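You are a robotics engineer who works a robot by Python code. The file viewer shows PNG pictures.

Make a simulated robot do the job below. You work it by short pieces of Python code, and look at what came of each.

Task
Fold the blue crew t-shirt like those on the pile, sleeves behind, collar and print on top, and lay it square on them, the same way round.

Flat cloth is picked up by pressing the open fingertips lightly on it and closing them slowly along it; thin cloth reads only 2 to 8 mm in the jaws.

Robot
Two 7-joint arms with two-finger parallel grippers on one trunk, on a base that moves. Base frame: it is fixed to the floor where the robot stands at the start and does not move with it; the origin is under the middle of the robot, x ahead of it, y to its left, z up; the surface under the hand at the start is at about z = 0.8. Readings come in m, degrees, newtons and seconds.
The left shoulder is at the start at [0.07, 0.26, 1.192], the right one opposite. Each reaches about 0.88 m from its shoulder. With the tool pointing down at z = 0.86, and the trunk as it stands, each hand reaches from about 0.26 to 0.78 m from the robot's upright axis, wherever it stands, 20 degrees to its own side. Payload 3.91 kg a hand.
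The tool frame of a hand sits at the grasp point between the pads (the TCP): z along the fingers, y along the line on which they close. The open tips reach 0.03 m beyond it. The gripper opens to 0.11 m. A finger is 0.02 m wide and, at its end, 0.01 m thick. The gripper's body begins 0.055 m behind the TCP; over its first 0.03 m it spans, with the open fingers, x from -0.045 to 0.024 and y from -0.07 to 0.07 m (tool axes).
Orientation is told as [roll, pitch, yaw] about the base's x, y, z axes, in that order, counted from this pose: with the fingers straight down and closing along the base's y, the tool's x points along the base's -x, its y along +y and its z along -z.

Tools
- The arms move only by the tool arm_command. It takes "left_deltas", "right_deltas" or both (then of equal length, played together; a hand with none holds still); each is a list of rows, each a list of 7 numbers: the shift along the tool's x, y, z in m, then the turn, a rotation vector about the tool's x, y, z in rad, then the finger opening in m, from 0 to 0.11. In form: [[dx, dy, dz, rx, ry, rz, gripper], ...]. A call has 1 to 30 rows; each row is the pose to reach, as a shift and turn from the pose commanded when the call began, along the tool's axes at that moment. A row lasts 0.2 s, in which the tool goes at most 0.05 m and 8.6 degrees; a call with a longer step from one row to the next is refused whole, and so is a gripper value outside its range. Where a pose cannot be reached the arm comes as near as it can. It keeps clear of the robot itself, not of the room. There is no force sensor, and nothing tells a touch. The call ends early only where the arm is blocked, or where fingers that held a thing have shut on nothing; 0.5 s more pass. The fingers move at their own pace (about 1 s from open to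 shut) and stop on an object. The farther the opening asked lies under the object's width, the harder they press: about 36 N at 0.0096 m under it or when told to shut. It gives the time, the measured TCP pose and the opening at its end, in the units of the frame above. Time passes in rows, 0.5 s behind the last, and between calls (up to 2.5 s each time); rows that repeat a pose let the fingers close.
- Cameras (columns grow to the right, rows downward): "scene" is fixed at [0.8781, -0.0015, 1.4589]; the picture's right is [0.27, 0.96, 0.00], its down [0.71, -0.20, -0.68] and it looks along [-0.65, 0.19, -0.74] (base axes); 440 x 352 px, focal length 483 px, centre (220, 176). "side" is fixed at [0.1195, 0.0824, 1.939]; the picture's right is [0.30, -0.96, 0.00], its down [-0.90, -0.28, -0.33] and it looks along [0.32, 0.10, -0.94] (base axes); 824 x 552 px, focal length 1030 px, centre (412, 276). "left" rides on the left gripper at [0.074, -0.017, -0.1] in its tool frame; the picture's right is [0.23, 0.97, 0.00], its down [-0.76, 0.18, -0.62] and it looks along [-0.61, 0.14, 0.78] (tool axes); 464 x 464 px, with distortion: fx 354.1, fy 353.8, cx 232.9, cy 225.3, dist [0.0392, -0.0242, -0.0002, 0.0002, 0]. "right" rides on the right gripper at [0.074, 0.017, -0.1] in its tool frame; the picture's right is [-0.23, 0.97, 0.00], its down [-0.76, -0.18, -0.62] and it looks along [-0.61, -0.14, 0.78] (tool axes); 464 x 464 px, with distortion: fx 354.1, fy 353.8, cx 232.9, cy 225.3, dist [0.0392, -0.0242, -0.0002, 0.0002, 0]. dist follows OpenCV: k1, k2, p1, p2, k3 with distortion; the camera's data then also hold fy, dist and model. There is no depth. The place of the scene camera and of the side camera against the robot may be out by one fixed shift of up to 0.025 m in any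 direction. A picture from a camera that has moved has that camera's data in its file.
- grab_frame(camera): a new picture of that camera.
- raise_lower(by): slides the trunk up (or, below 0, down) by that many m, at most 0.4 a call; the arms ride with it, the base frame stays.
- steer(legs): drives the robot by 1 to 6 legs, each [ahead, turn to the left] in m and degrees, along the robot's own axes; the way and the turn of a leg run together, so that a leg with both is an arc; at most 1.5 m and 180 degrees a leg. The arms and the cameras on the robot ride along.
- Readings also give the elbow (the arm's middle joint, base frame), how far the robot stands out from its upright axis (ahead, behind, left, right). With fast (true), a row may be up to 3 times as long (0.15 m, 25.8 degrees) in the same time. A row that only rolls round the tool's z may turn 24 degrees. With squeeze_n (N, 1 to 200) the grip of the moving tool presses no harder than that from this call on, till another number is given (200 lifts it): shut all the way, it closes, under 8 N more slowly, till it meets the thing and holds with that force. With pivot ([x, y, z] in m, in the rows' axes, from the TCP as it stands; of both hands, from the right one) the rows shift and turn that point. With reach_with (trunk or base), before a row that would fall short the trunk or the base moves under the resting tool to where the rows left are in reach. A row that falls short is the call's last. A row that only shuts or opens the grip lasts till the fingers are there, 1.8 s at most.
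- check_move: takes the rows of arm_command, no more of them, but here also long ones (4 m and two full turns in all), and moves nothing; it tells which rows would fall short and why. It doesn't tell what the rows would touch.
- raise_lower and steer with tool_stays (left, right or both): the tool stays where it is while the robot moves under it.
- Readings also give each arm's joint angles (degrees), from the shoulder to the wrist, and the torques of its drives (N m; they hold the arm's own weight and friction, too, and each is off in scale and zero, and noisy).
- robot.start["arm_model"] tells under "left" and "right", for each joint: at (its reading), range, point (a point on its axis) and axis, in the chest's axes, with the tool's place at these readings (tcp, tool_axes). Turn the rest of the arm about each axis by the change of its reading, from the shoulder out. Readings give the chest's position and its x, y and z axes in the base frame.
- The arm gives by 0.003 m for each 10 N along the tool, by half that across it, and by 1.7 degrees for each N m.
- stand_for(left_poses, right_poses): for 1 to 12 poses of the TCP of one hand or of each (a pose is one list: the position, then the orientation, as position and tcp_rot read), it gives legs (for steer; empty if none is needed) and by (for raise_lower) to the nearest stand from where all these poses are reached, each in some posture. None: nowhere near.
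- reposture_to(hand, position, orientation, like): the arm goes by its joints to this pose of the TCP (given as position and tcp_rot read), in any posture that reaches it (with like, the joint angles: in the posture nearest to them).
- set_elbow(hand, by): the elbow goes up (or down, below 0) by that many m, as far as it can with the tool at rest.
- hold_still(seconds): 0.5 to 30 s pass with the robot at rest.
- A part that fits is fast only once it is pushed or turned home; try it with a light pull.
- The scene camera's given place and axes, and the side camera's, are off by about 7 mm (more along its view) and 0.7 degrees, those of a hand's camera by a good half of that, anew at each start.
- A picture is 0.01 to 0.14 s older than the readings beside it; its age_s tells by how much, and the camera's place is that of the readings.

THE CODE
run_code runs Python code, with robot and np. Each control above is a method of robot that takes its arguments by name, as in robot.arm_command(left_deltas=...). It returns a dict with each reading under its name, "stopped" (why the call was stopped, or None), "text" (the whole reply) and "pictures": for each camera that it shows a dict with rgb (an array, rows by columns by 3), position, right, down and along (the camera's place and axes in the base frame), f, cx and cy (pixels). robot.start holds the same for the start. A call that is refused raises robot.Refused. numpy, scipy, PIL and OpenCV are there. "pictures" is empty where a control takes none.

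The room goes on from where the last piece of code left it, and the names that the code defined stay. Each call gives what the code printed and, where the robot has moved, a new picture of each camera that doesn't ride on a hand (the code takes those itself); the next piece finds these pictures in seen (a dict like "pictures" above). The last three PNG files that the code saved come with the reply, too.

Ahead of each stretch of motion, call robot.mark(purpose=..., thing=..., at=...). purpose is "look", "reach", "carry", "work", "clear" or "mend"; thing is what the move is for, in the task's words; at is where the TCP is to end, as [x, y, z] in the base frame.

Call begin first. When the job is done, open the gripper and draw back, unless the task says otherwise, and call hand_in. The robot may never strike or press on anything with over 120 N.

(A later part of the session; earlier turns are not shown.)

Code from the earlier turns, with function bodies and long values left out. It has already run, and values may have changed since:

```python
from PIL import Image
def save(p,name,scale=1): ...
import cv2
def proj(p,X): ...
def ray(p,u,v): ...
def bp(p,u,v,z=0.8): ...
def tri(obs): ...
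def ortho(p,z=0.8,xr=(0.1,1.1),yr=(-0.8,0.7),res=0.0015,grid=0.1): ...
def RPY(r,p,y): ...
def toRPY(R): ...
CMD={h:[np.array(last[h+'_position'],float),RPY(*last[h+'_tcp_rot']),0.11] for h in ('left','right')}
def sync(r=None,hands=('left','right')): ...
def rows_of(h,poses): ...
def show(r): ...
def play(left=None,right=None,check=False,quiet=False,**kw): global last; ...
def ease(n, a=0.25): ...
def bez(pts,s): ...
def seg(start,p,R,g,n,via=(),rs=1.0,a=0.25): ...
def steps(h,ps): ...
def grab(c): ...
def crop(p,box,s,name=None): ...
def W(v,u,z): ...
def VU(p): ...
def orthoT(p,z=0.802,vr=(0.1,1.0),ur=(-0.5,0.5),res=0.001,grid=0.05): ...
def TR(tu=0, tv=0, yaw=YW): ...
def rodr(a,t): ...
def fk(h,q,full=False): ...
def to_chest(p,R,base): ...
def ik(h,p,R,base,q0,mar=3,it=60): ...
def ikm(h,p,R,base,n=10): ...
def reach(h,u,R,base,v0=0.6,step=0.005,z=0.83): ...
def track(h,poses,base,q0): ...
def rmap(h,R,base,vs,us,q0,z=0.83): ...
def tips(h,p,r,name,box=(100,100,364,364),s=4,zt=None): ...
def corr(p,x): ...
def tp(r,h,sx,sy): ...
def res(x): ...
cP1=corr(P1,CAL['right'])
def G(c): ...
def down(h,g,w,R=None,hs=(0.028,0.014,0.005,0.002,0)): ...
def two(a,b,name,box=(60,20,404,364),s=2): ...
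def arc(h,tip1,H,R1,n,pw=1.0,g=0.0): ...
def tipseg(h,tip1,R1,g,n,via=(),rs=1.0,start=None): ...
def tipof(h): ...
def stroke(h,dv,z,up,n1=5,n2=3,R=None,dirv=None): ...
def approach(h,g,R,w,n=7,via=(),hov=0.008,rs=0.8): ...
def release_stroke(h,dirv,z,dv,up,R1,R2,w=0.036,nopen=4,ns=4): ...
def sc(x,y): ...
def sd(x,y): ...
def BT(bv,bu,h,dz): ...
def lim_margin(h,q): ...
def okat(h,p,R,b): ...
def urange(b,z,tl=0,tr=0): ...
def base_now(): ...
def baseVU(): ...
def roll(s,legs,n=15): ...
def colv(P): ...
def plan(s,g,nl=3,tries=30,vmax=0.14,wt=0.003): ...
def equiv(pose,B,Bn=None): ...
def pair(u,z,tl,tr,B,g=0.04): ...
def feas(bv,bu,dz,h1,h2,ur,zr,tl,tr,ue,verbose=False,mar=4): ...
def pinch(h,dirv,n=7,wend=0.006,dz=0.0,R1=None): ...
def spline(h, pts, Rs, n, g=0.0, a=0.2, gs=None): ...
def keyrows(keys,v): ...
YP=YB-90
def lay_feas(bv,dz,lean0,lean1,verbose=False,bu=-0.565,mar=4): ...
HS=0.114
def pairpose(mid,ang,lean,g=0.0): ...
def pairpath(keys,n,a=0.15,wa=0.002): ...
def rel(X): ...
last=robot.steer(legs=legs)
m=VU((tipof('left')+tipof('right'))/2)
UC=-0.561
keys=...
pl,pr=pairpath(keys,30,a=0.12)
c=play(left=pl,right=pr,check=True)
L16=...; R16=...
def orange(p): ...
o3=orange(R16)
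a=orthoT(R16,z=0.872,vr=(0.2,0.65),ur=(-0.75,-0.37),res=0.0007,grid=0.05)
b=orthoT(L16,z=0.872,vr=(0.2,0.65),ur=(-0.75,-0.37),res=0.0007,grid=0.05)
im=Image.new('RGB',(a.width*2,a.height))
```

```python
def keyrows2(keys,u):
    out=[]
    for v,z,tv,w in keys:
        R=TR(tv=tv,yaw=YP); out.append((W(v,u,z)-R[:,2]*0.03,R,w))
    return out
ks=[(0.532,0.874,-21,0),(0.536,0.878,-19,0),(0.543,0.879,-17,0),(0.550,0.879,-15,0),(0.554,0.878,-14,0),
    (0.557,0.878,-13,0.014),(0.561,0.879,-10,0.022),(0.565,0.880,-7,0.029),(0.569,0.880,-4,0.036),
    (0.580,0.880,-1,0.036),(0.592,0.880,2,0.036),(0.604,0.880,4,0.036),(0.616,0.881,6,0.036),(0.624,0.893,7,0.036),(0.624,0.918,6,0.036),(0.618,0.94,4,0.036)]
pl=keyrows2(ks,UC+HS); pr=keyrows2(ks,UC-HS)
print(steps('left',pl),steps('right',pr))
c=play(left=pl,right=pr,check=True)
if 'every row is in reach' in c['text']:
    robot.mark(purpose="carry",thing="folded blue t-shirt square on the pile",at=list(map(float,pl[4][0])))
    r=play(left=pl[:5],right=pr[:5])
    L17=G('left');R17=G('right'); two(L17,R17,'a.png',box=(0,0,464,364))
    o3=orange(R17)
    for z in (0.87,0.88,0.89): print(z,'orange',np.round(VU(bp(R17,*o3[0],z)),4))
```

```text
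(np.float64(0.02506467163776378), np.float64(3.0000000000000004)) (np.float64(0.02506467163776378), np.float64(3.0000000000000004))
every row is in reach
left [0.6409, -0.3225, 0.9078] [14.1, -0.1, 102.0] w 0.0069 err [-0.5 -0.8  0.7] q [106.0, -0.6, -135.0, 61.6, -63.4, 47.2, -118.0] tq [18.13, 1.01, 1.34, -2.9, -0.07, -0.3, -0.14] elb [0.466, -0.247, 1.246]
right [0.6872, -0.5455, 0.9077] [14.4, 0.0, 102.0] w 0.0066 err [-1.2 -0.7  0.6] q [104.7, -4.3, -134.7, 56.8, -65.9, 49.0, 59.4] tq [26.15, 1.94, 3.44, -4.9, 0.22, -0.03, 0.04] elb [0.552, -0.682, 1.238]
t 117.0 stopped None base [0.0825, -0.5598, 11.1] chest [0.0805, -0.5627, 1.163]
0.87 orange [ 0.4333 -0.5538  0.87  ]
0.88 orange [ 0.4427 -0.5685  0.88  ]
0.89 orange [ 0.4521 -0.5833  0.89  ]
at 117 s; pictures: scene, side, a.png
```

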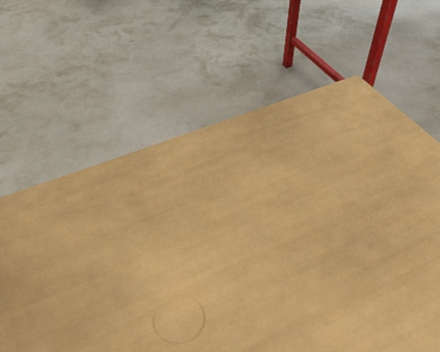

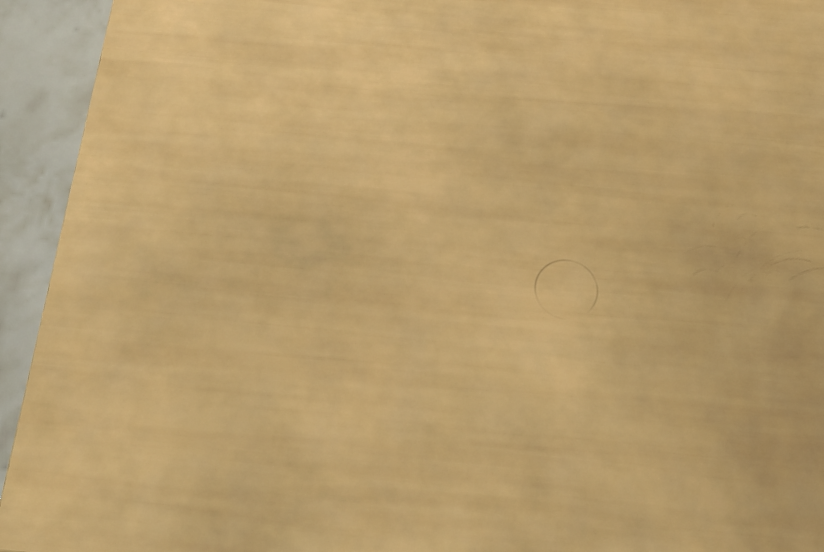

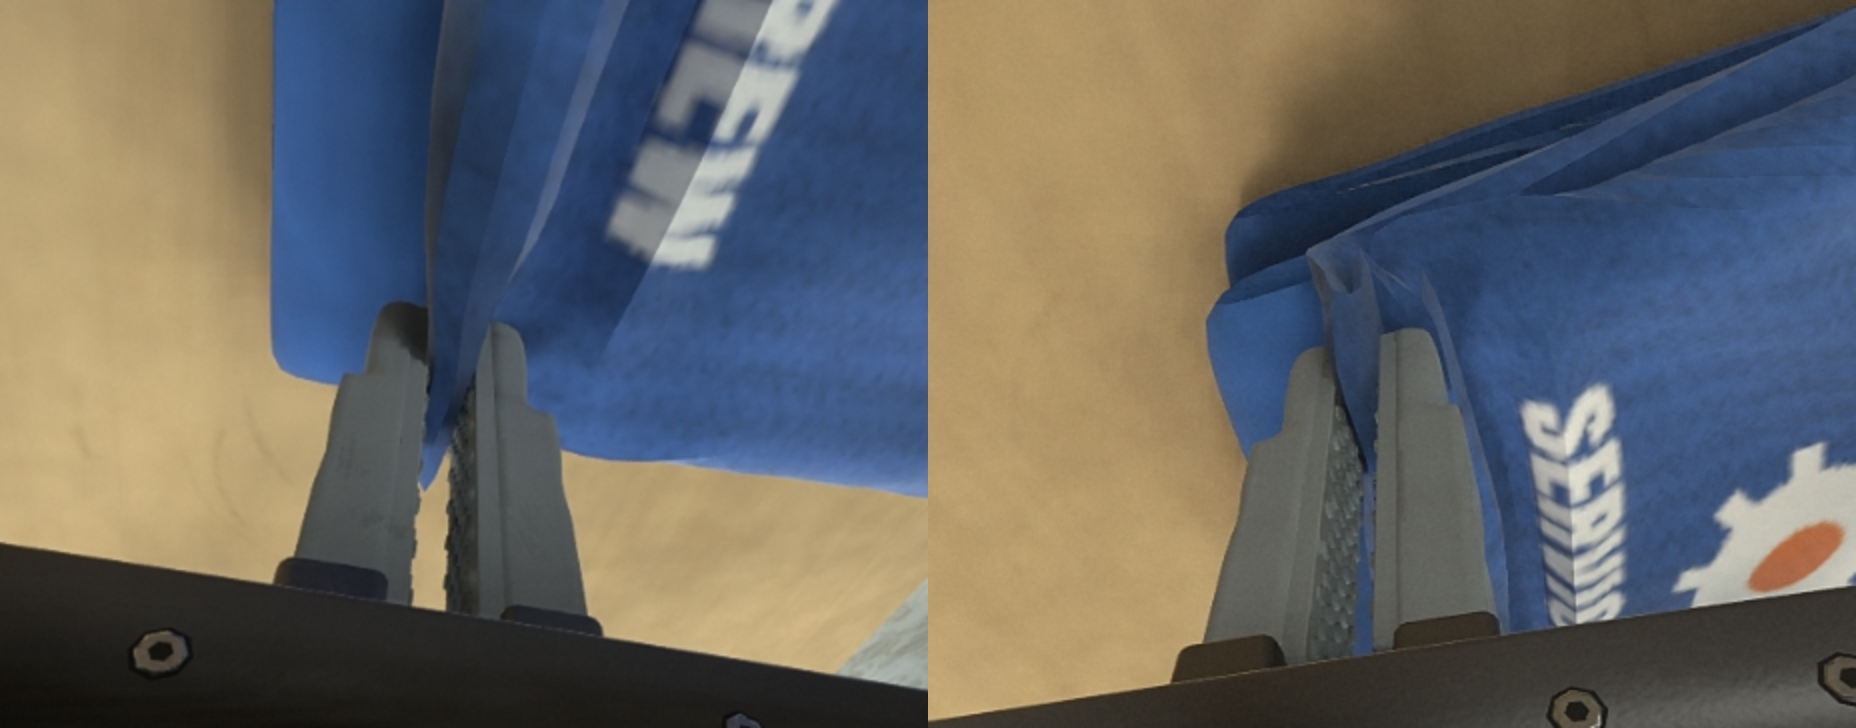

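```python
robot.mark(purpose="clear",thing="folded blue t-shirt on the pile",at=list(map(float,pl[-1][0])))
r=play(left=pl[5:],right=pr[5:])
L18=G('left');R18=G('right'); save(L18,'a.png',2); save(R18,'b.png',2)
```

```text
left [0.6946, -0.3109, 0.9701] [-4.2, -0.1, 102.1] w 0.0363 err [-0.2 -0.5  0.2] q [112.1, 3.3, -128.2, 66.1, -62.4, 30.8, -114.9] tq [18.13, 0.22, 2.54, -3.14, 0.03, -0.1, -0.2] elb [0.45, -0.226, 1.289]
right [0.7424, -0.5335, 0.9699] [-4.0, -0.1, 102.0] w 0.0356 err [ 0.5 -0.  -0. ] q [110.8, 0.0, -127.0, 61.6, -64.0, 31.9, 63.0] tq [26.32, 2.05, 4.8, -4.7, 0.3, 0.17, -0.06] elb [0.549, -0.709, 1.281]
t 120.1 stopped None base [0.0824, -0.5598, 11.1] chest [0.0812, -0.5625, 1.1634]
at 120 s; pictures: scene, side, a.png, b.png
```

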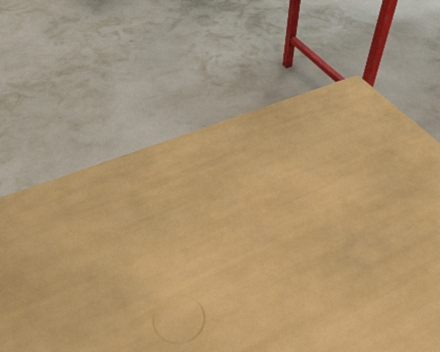

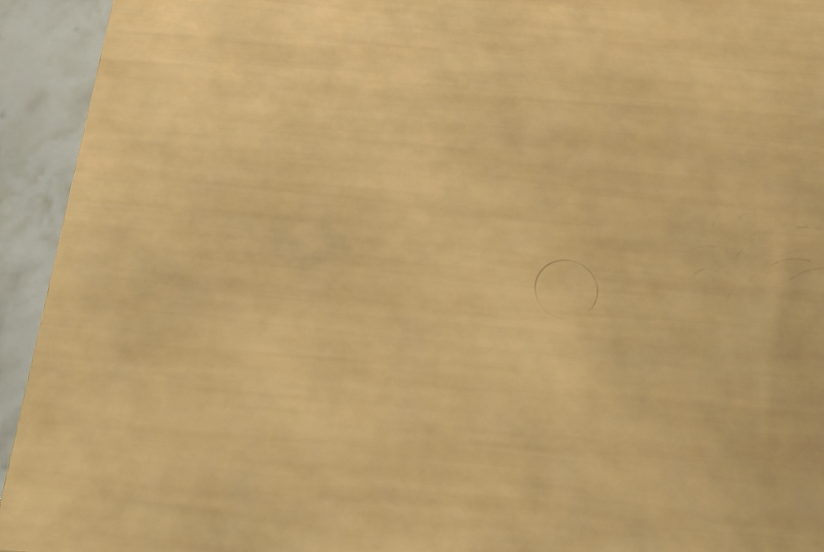

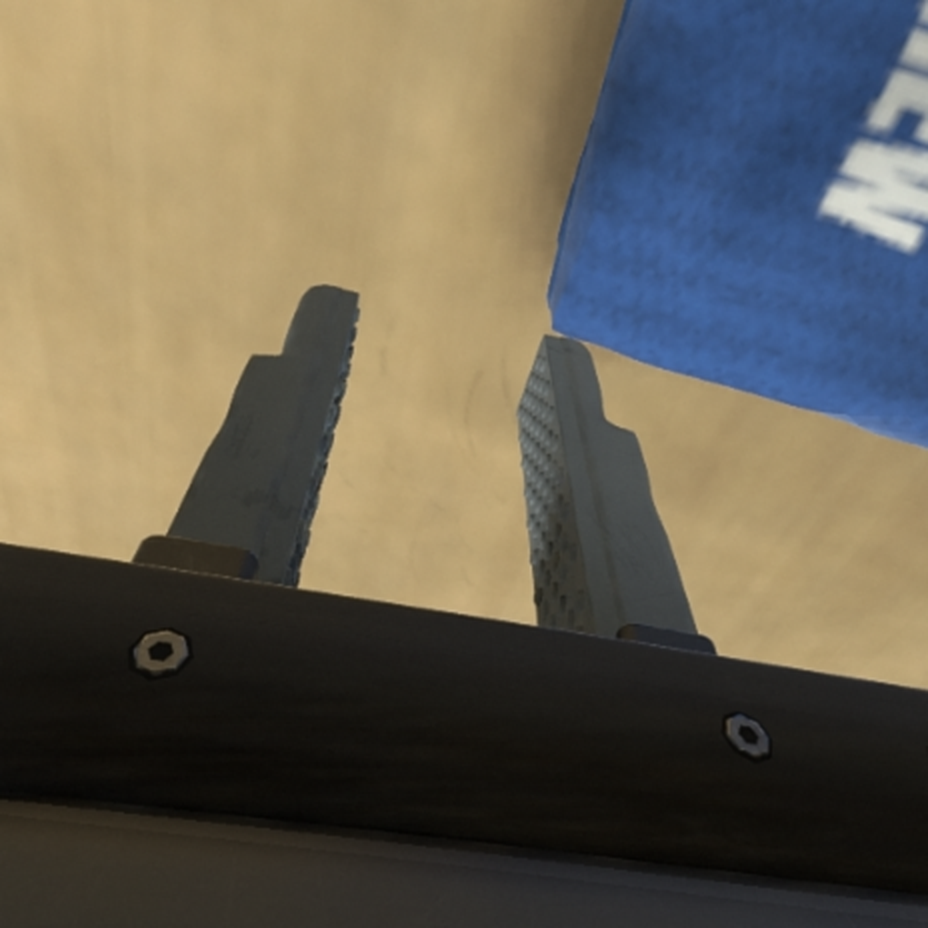

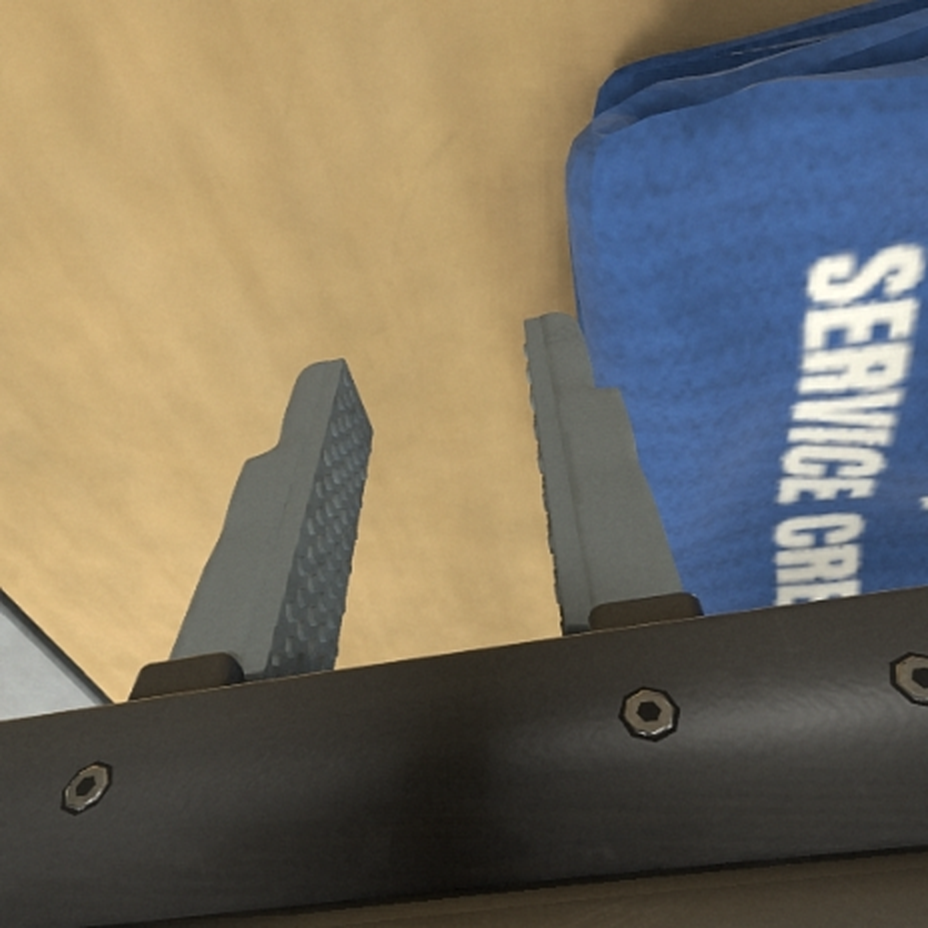

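```python
tl_=W(0.46,-0.30,1.10); tr_=W(0.40,-0.755,1.20)
pl=seg(CMD['left'],tl_,TR(yaw=YP),0.11,11,via=[CMD['left'][0]+W(-0.02,0.02,0.1)]); pr=seg(CMD['right'],tr_,TR(yaw=YP),0.11,11,via=[CMD['right'][0]+W(-0.02,-0.02,0.15)])
print(steps('left',pl),steps('right',pr))
c=play(left=pl,right=pr,check=True)
if 'every row is in reach' in c['text']:
    robot.mark(purpose="clear",thing="folded blue t-shirt on the pile",at=list(map(float,tr_)))
    r=play(left=pl,right=pr)
    R19=G('right'); save(R19,'a.png',2)
    a=orthoT(R19,z=0.872,vr=(0.15,0.65),ur=(-0.78,-0.34),res=0.0007,grid=0.05); b=orthoT(cP1,z=0.8455,vr=(0.15,0.65),ur=(-0.78,-0.34),res=0.0007,grid=0.05)
    im=Image.new('RGB',(a.width*2,a.height)); im.paste(a,(0,0)); im.paste(b,(a.width,0)); im.save('b.png')
```

```text
(np.float64(0.03204328973348845), np.float64(0.48484848484848597)) (np.float64(0.04136819505046796), np.float64(0.48484848484848597))
every row is in reach
left [0.5115, -0.1989, 1.1011] [0.0, 0.1, 101.9] w 0.1082 err [-0.5 -0.2  1.1] q [135.7, 32.5, -122.4, 107.1, -74.2, 34.3, -111.0] tq [11.35, -4.85, 3.57, -2.87, -0.06, -0.14, -0.23] elb [0.302, -0.068, 1.39]
right [0.5466, -0.6564, 1.2004] [-0.2, -0.1, 102.0] w 0.1086 err [-0.5 -0.1  0.4] q [148.9, 22.5, -117.8, 108.4, -71.3, 49.9, 80.2] tq [15.43, -0.12, 5.08, -5.5, 0.31, 0.22, -0.06] elb [0.4179, -0.882, 1.464]
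t 122.8 stopped None base [0.0824, -0.5598, 11.1] chest [0.0805, -0.5623, 1.1627]
at 123 s; pictures: scene, side, a.png, b.png
```

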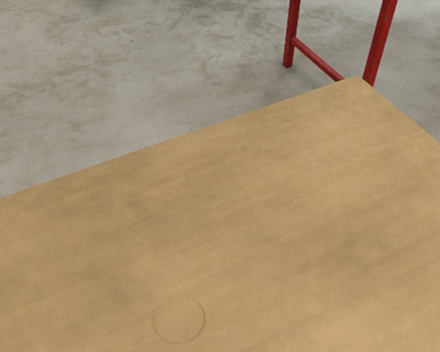

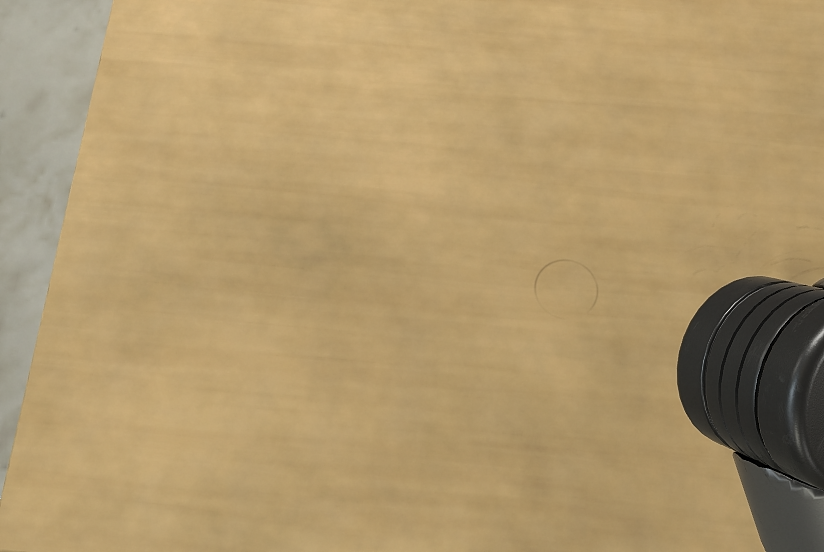

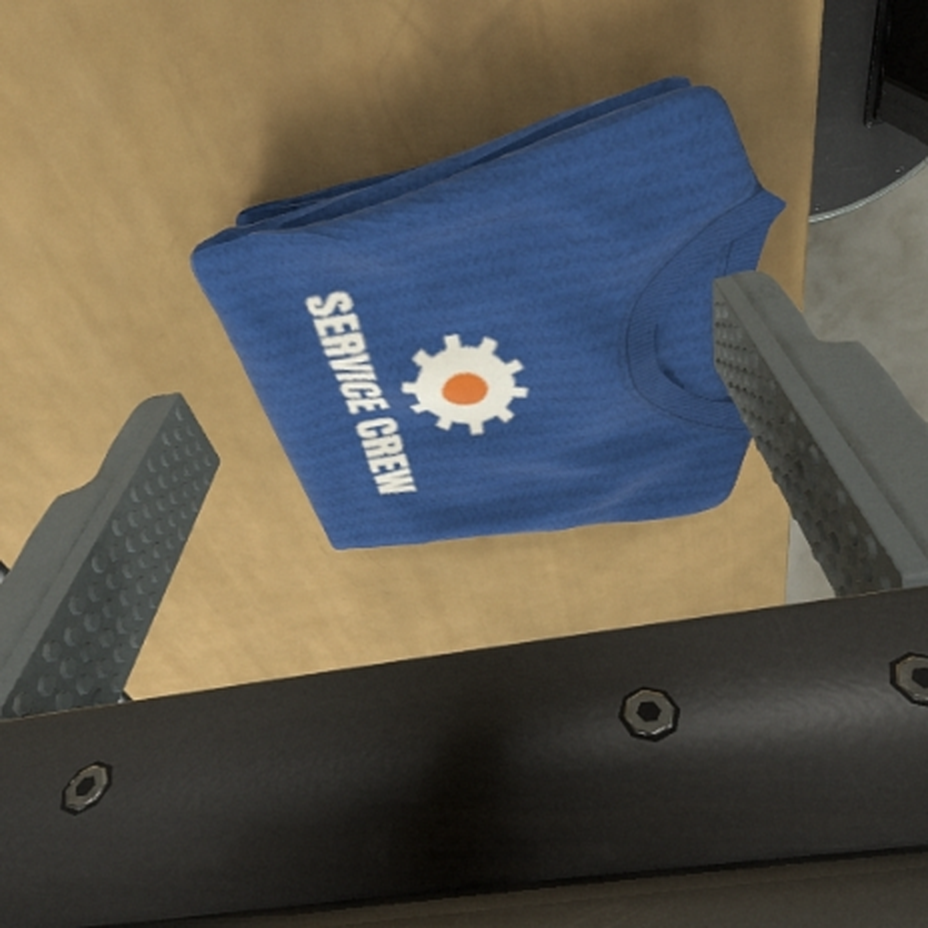

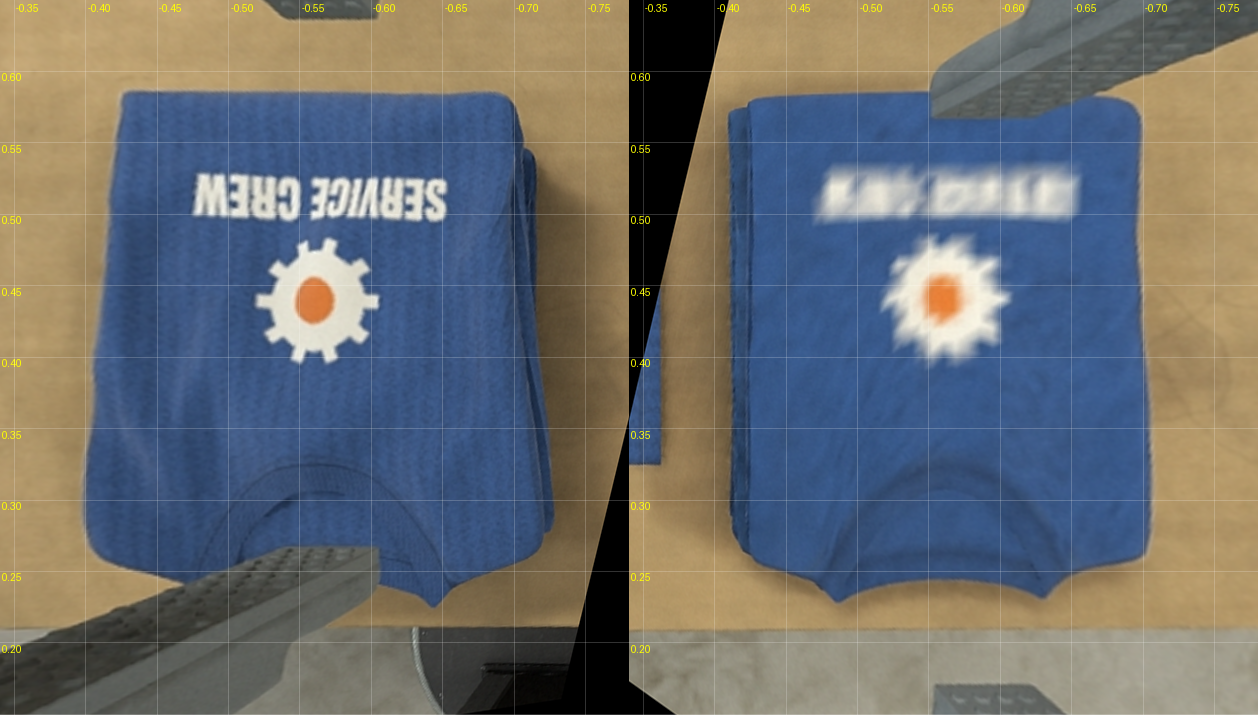

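```python
L19=G('left'); R19b=G('right'); save(L19,'a.png',2)
print('still?',np.abs(R19b['rgb'].astype(float)-R19['rgb']).mean(),orange(R19)[0],orange(R19b)[0])
for n,o in [('S top',[(R18,404,140),(R19,153.5,151)]),('S corner',[(R18,459,123),(R19,172,146.5)]),('far right corner',[(R18,284,80),(R19,96,128)]),('far left corner',[(L18,276,165),(R19,168,274)]),('W end',[(L18,410,106),(R19,189,247)])]:
    X,e_=tri(o); print(n,np.round(VU(X),4),e_)
for z in (0.86,0.872,0.885):
    print(z,'left edge',[np.round(VU(bp(R19,*uv,z)),3)[:2].tolist() for uv in [(200,273),(260,267),(320,261),(355,256)]],'right edge',[np.round(VU(bp(R19,*uv,z)),3)[:2].tolist() for uv in [(120,113),(200,88),(280,57),(335,38),(350,43)]])
crop(R19,(80,20,410,290),4,'b.png')
```

```text
still? 2.0853971586405073 [232.12260536 194.16091954] [232.12927757 194.20912548]
S top [ 0.5247 -0.6464  0.8702] [array([ 0.3, -2.9]), array([0.1, 1.2])]
S corner [ 0.4982 -0.6494  0.8715] [array([-0. ,  0.4]), array([-0. , -0.2])]
far right corner [ 0.5855 -0.6905  0.8639] [array([-0.3, -2.2]), array([0.3, 0.9])]
far left corner [ 0.585  -0.4238  0.8693] [array([-0.1, -0.4]), array([0.1, 0.1])]
W end [ 0.5294 -0.4776  0.873 ] [array([-0.3, -1.4]), array([0.3, 0.3])]
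0.86 left edge [[0.534, -0.405], [0.429, -0.395], [0.328, -0.386], [0.27, -0.384]] right edge [[0.549, -0.702], [0.444, -0.708], [0.346, -0.72], [0.285, -0.725], [0.269, -0.716]]
0.872 left edge [[0.53, -0.416], [0.428, -0.407], [0.329, -0.398], [0.273, -0.396]] right edge [[0.544, -0.705], [0.442, -0.712], [0.347, -0.723], [0.287, -0.728], [0.272, -0.719]]
0.885 left edge [[0.525, -0.429], [0.426, -0.42], [0.33, -0.411], [0.276, -0.41]] right edge [[0.539, -0.709], [0.44, -0.715], [0.348, -0.726], [0.29, -0.731], [0.275, -0.722]]
at 123 s; pictures: a.png, b.png
```

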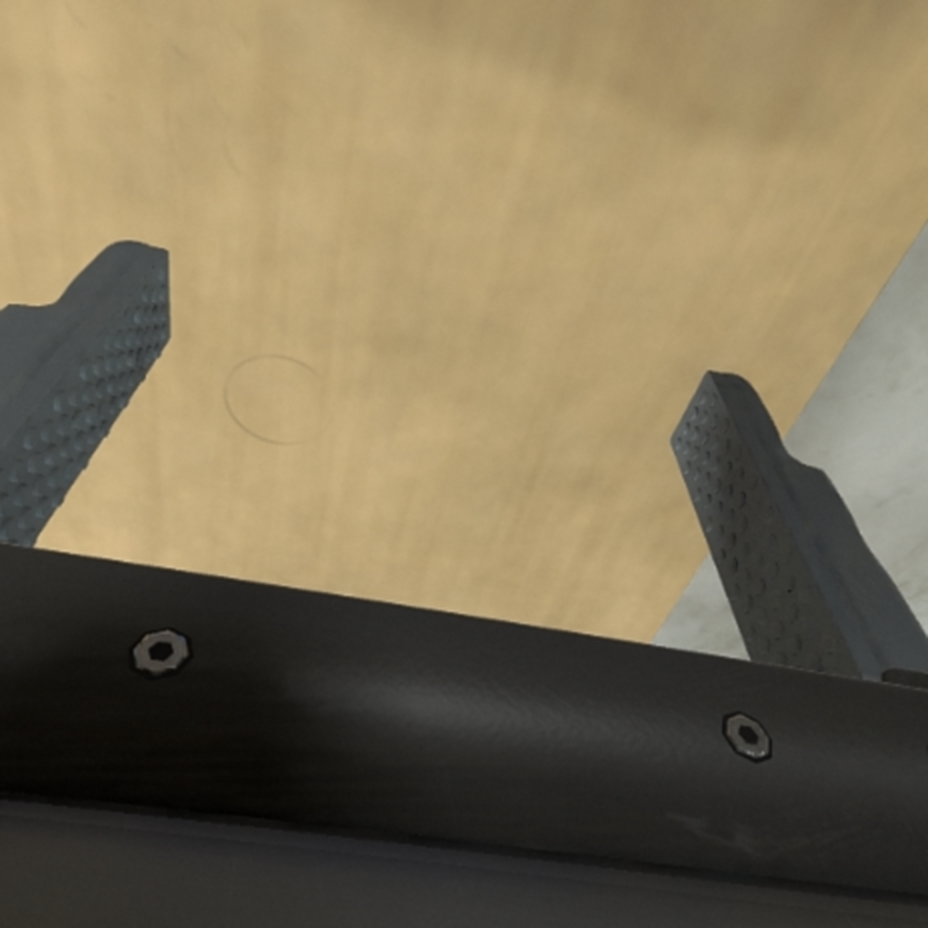

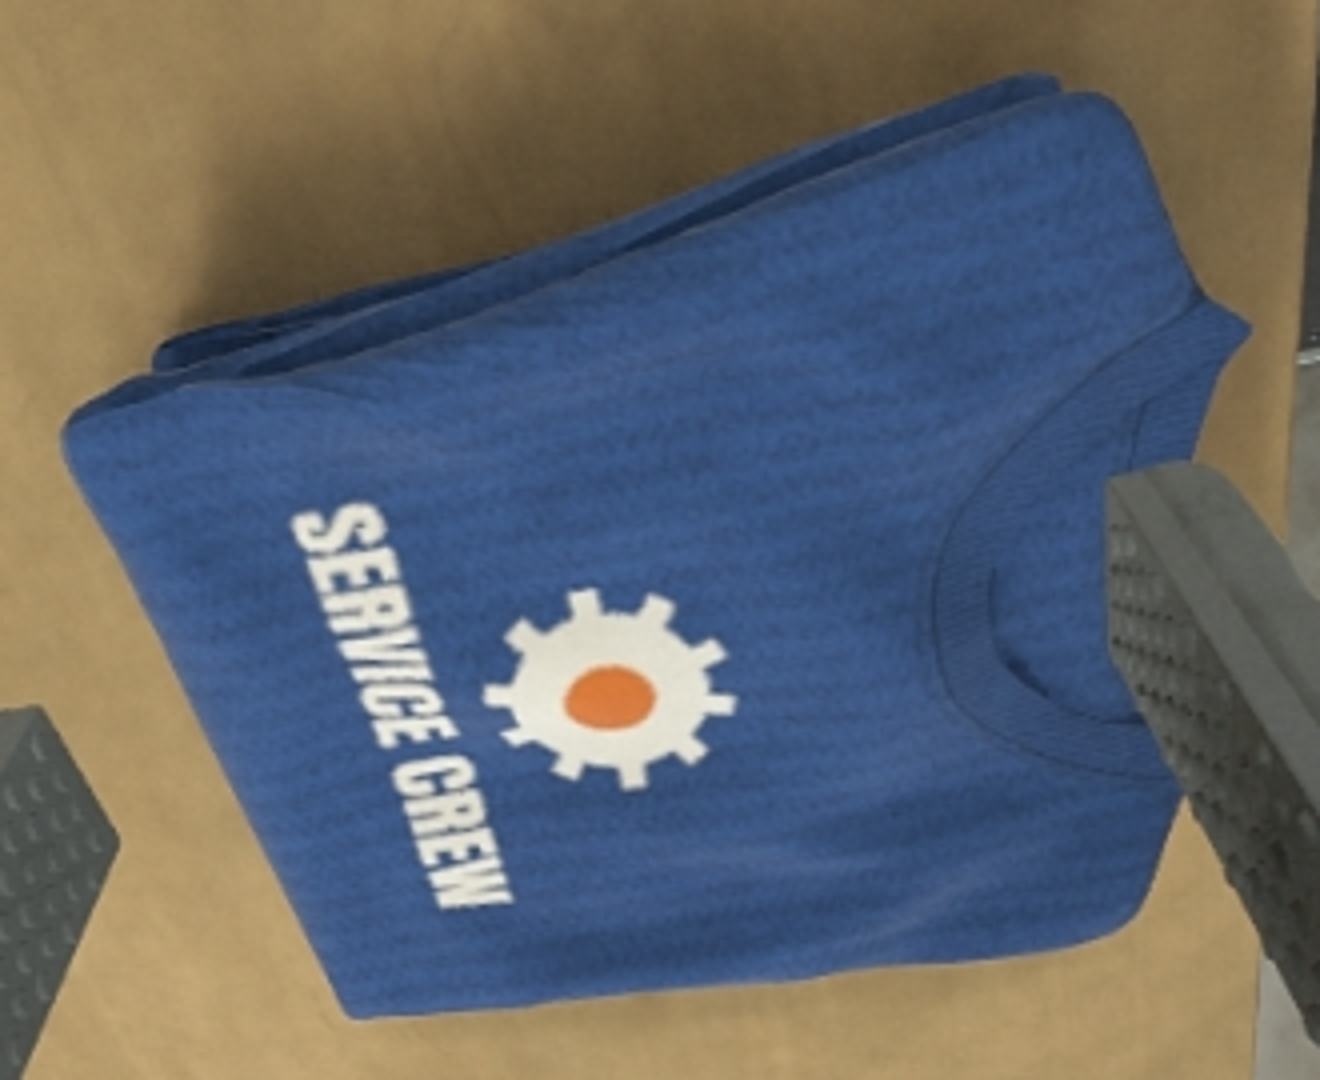

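Request:
hand_in()

```text
Handed in.
```

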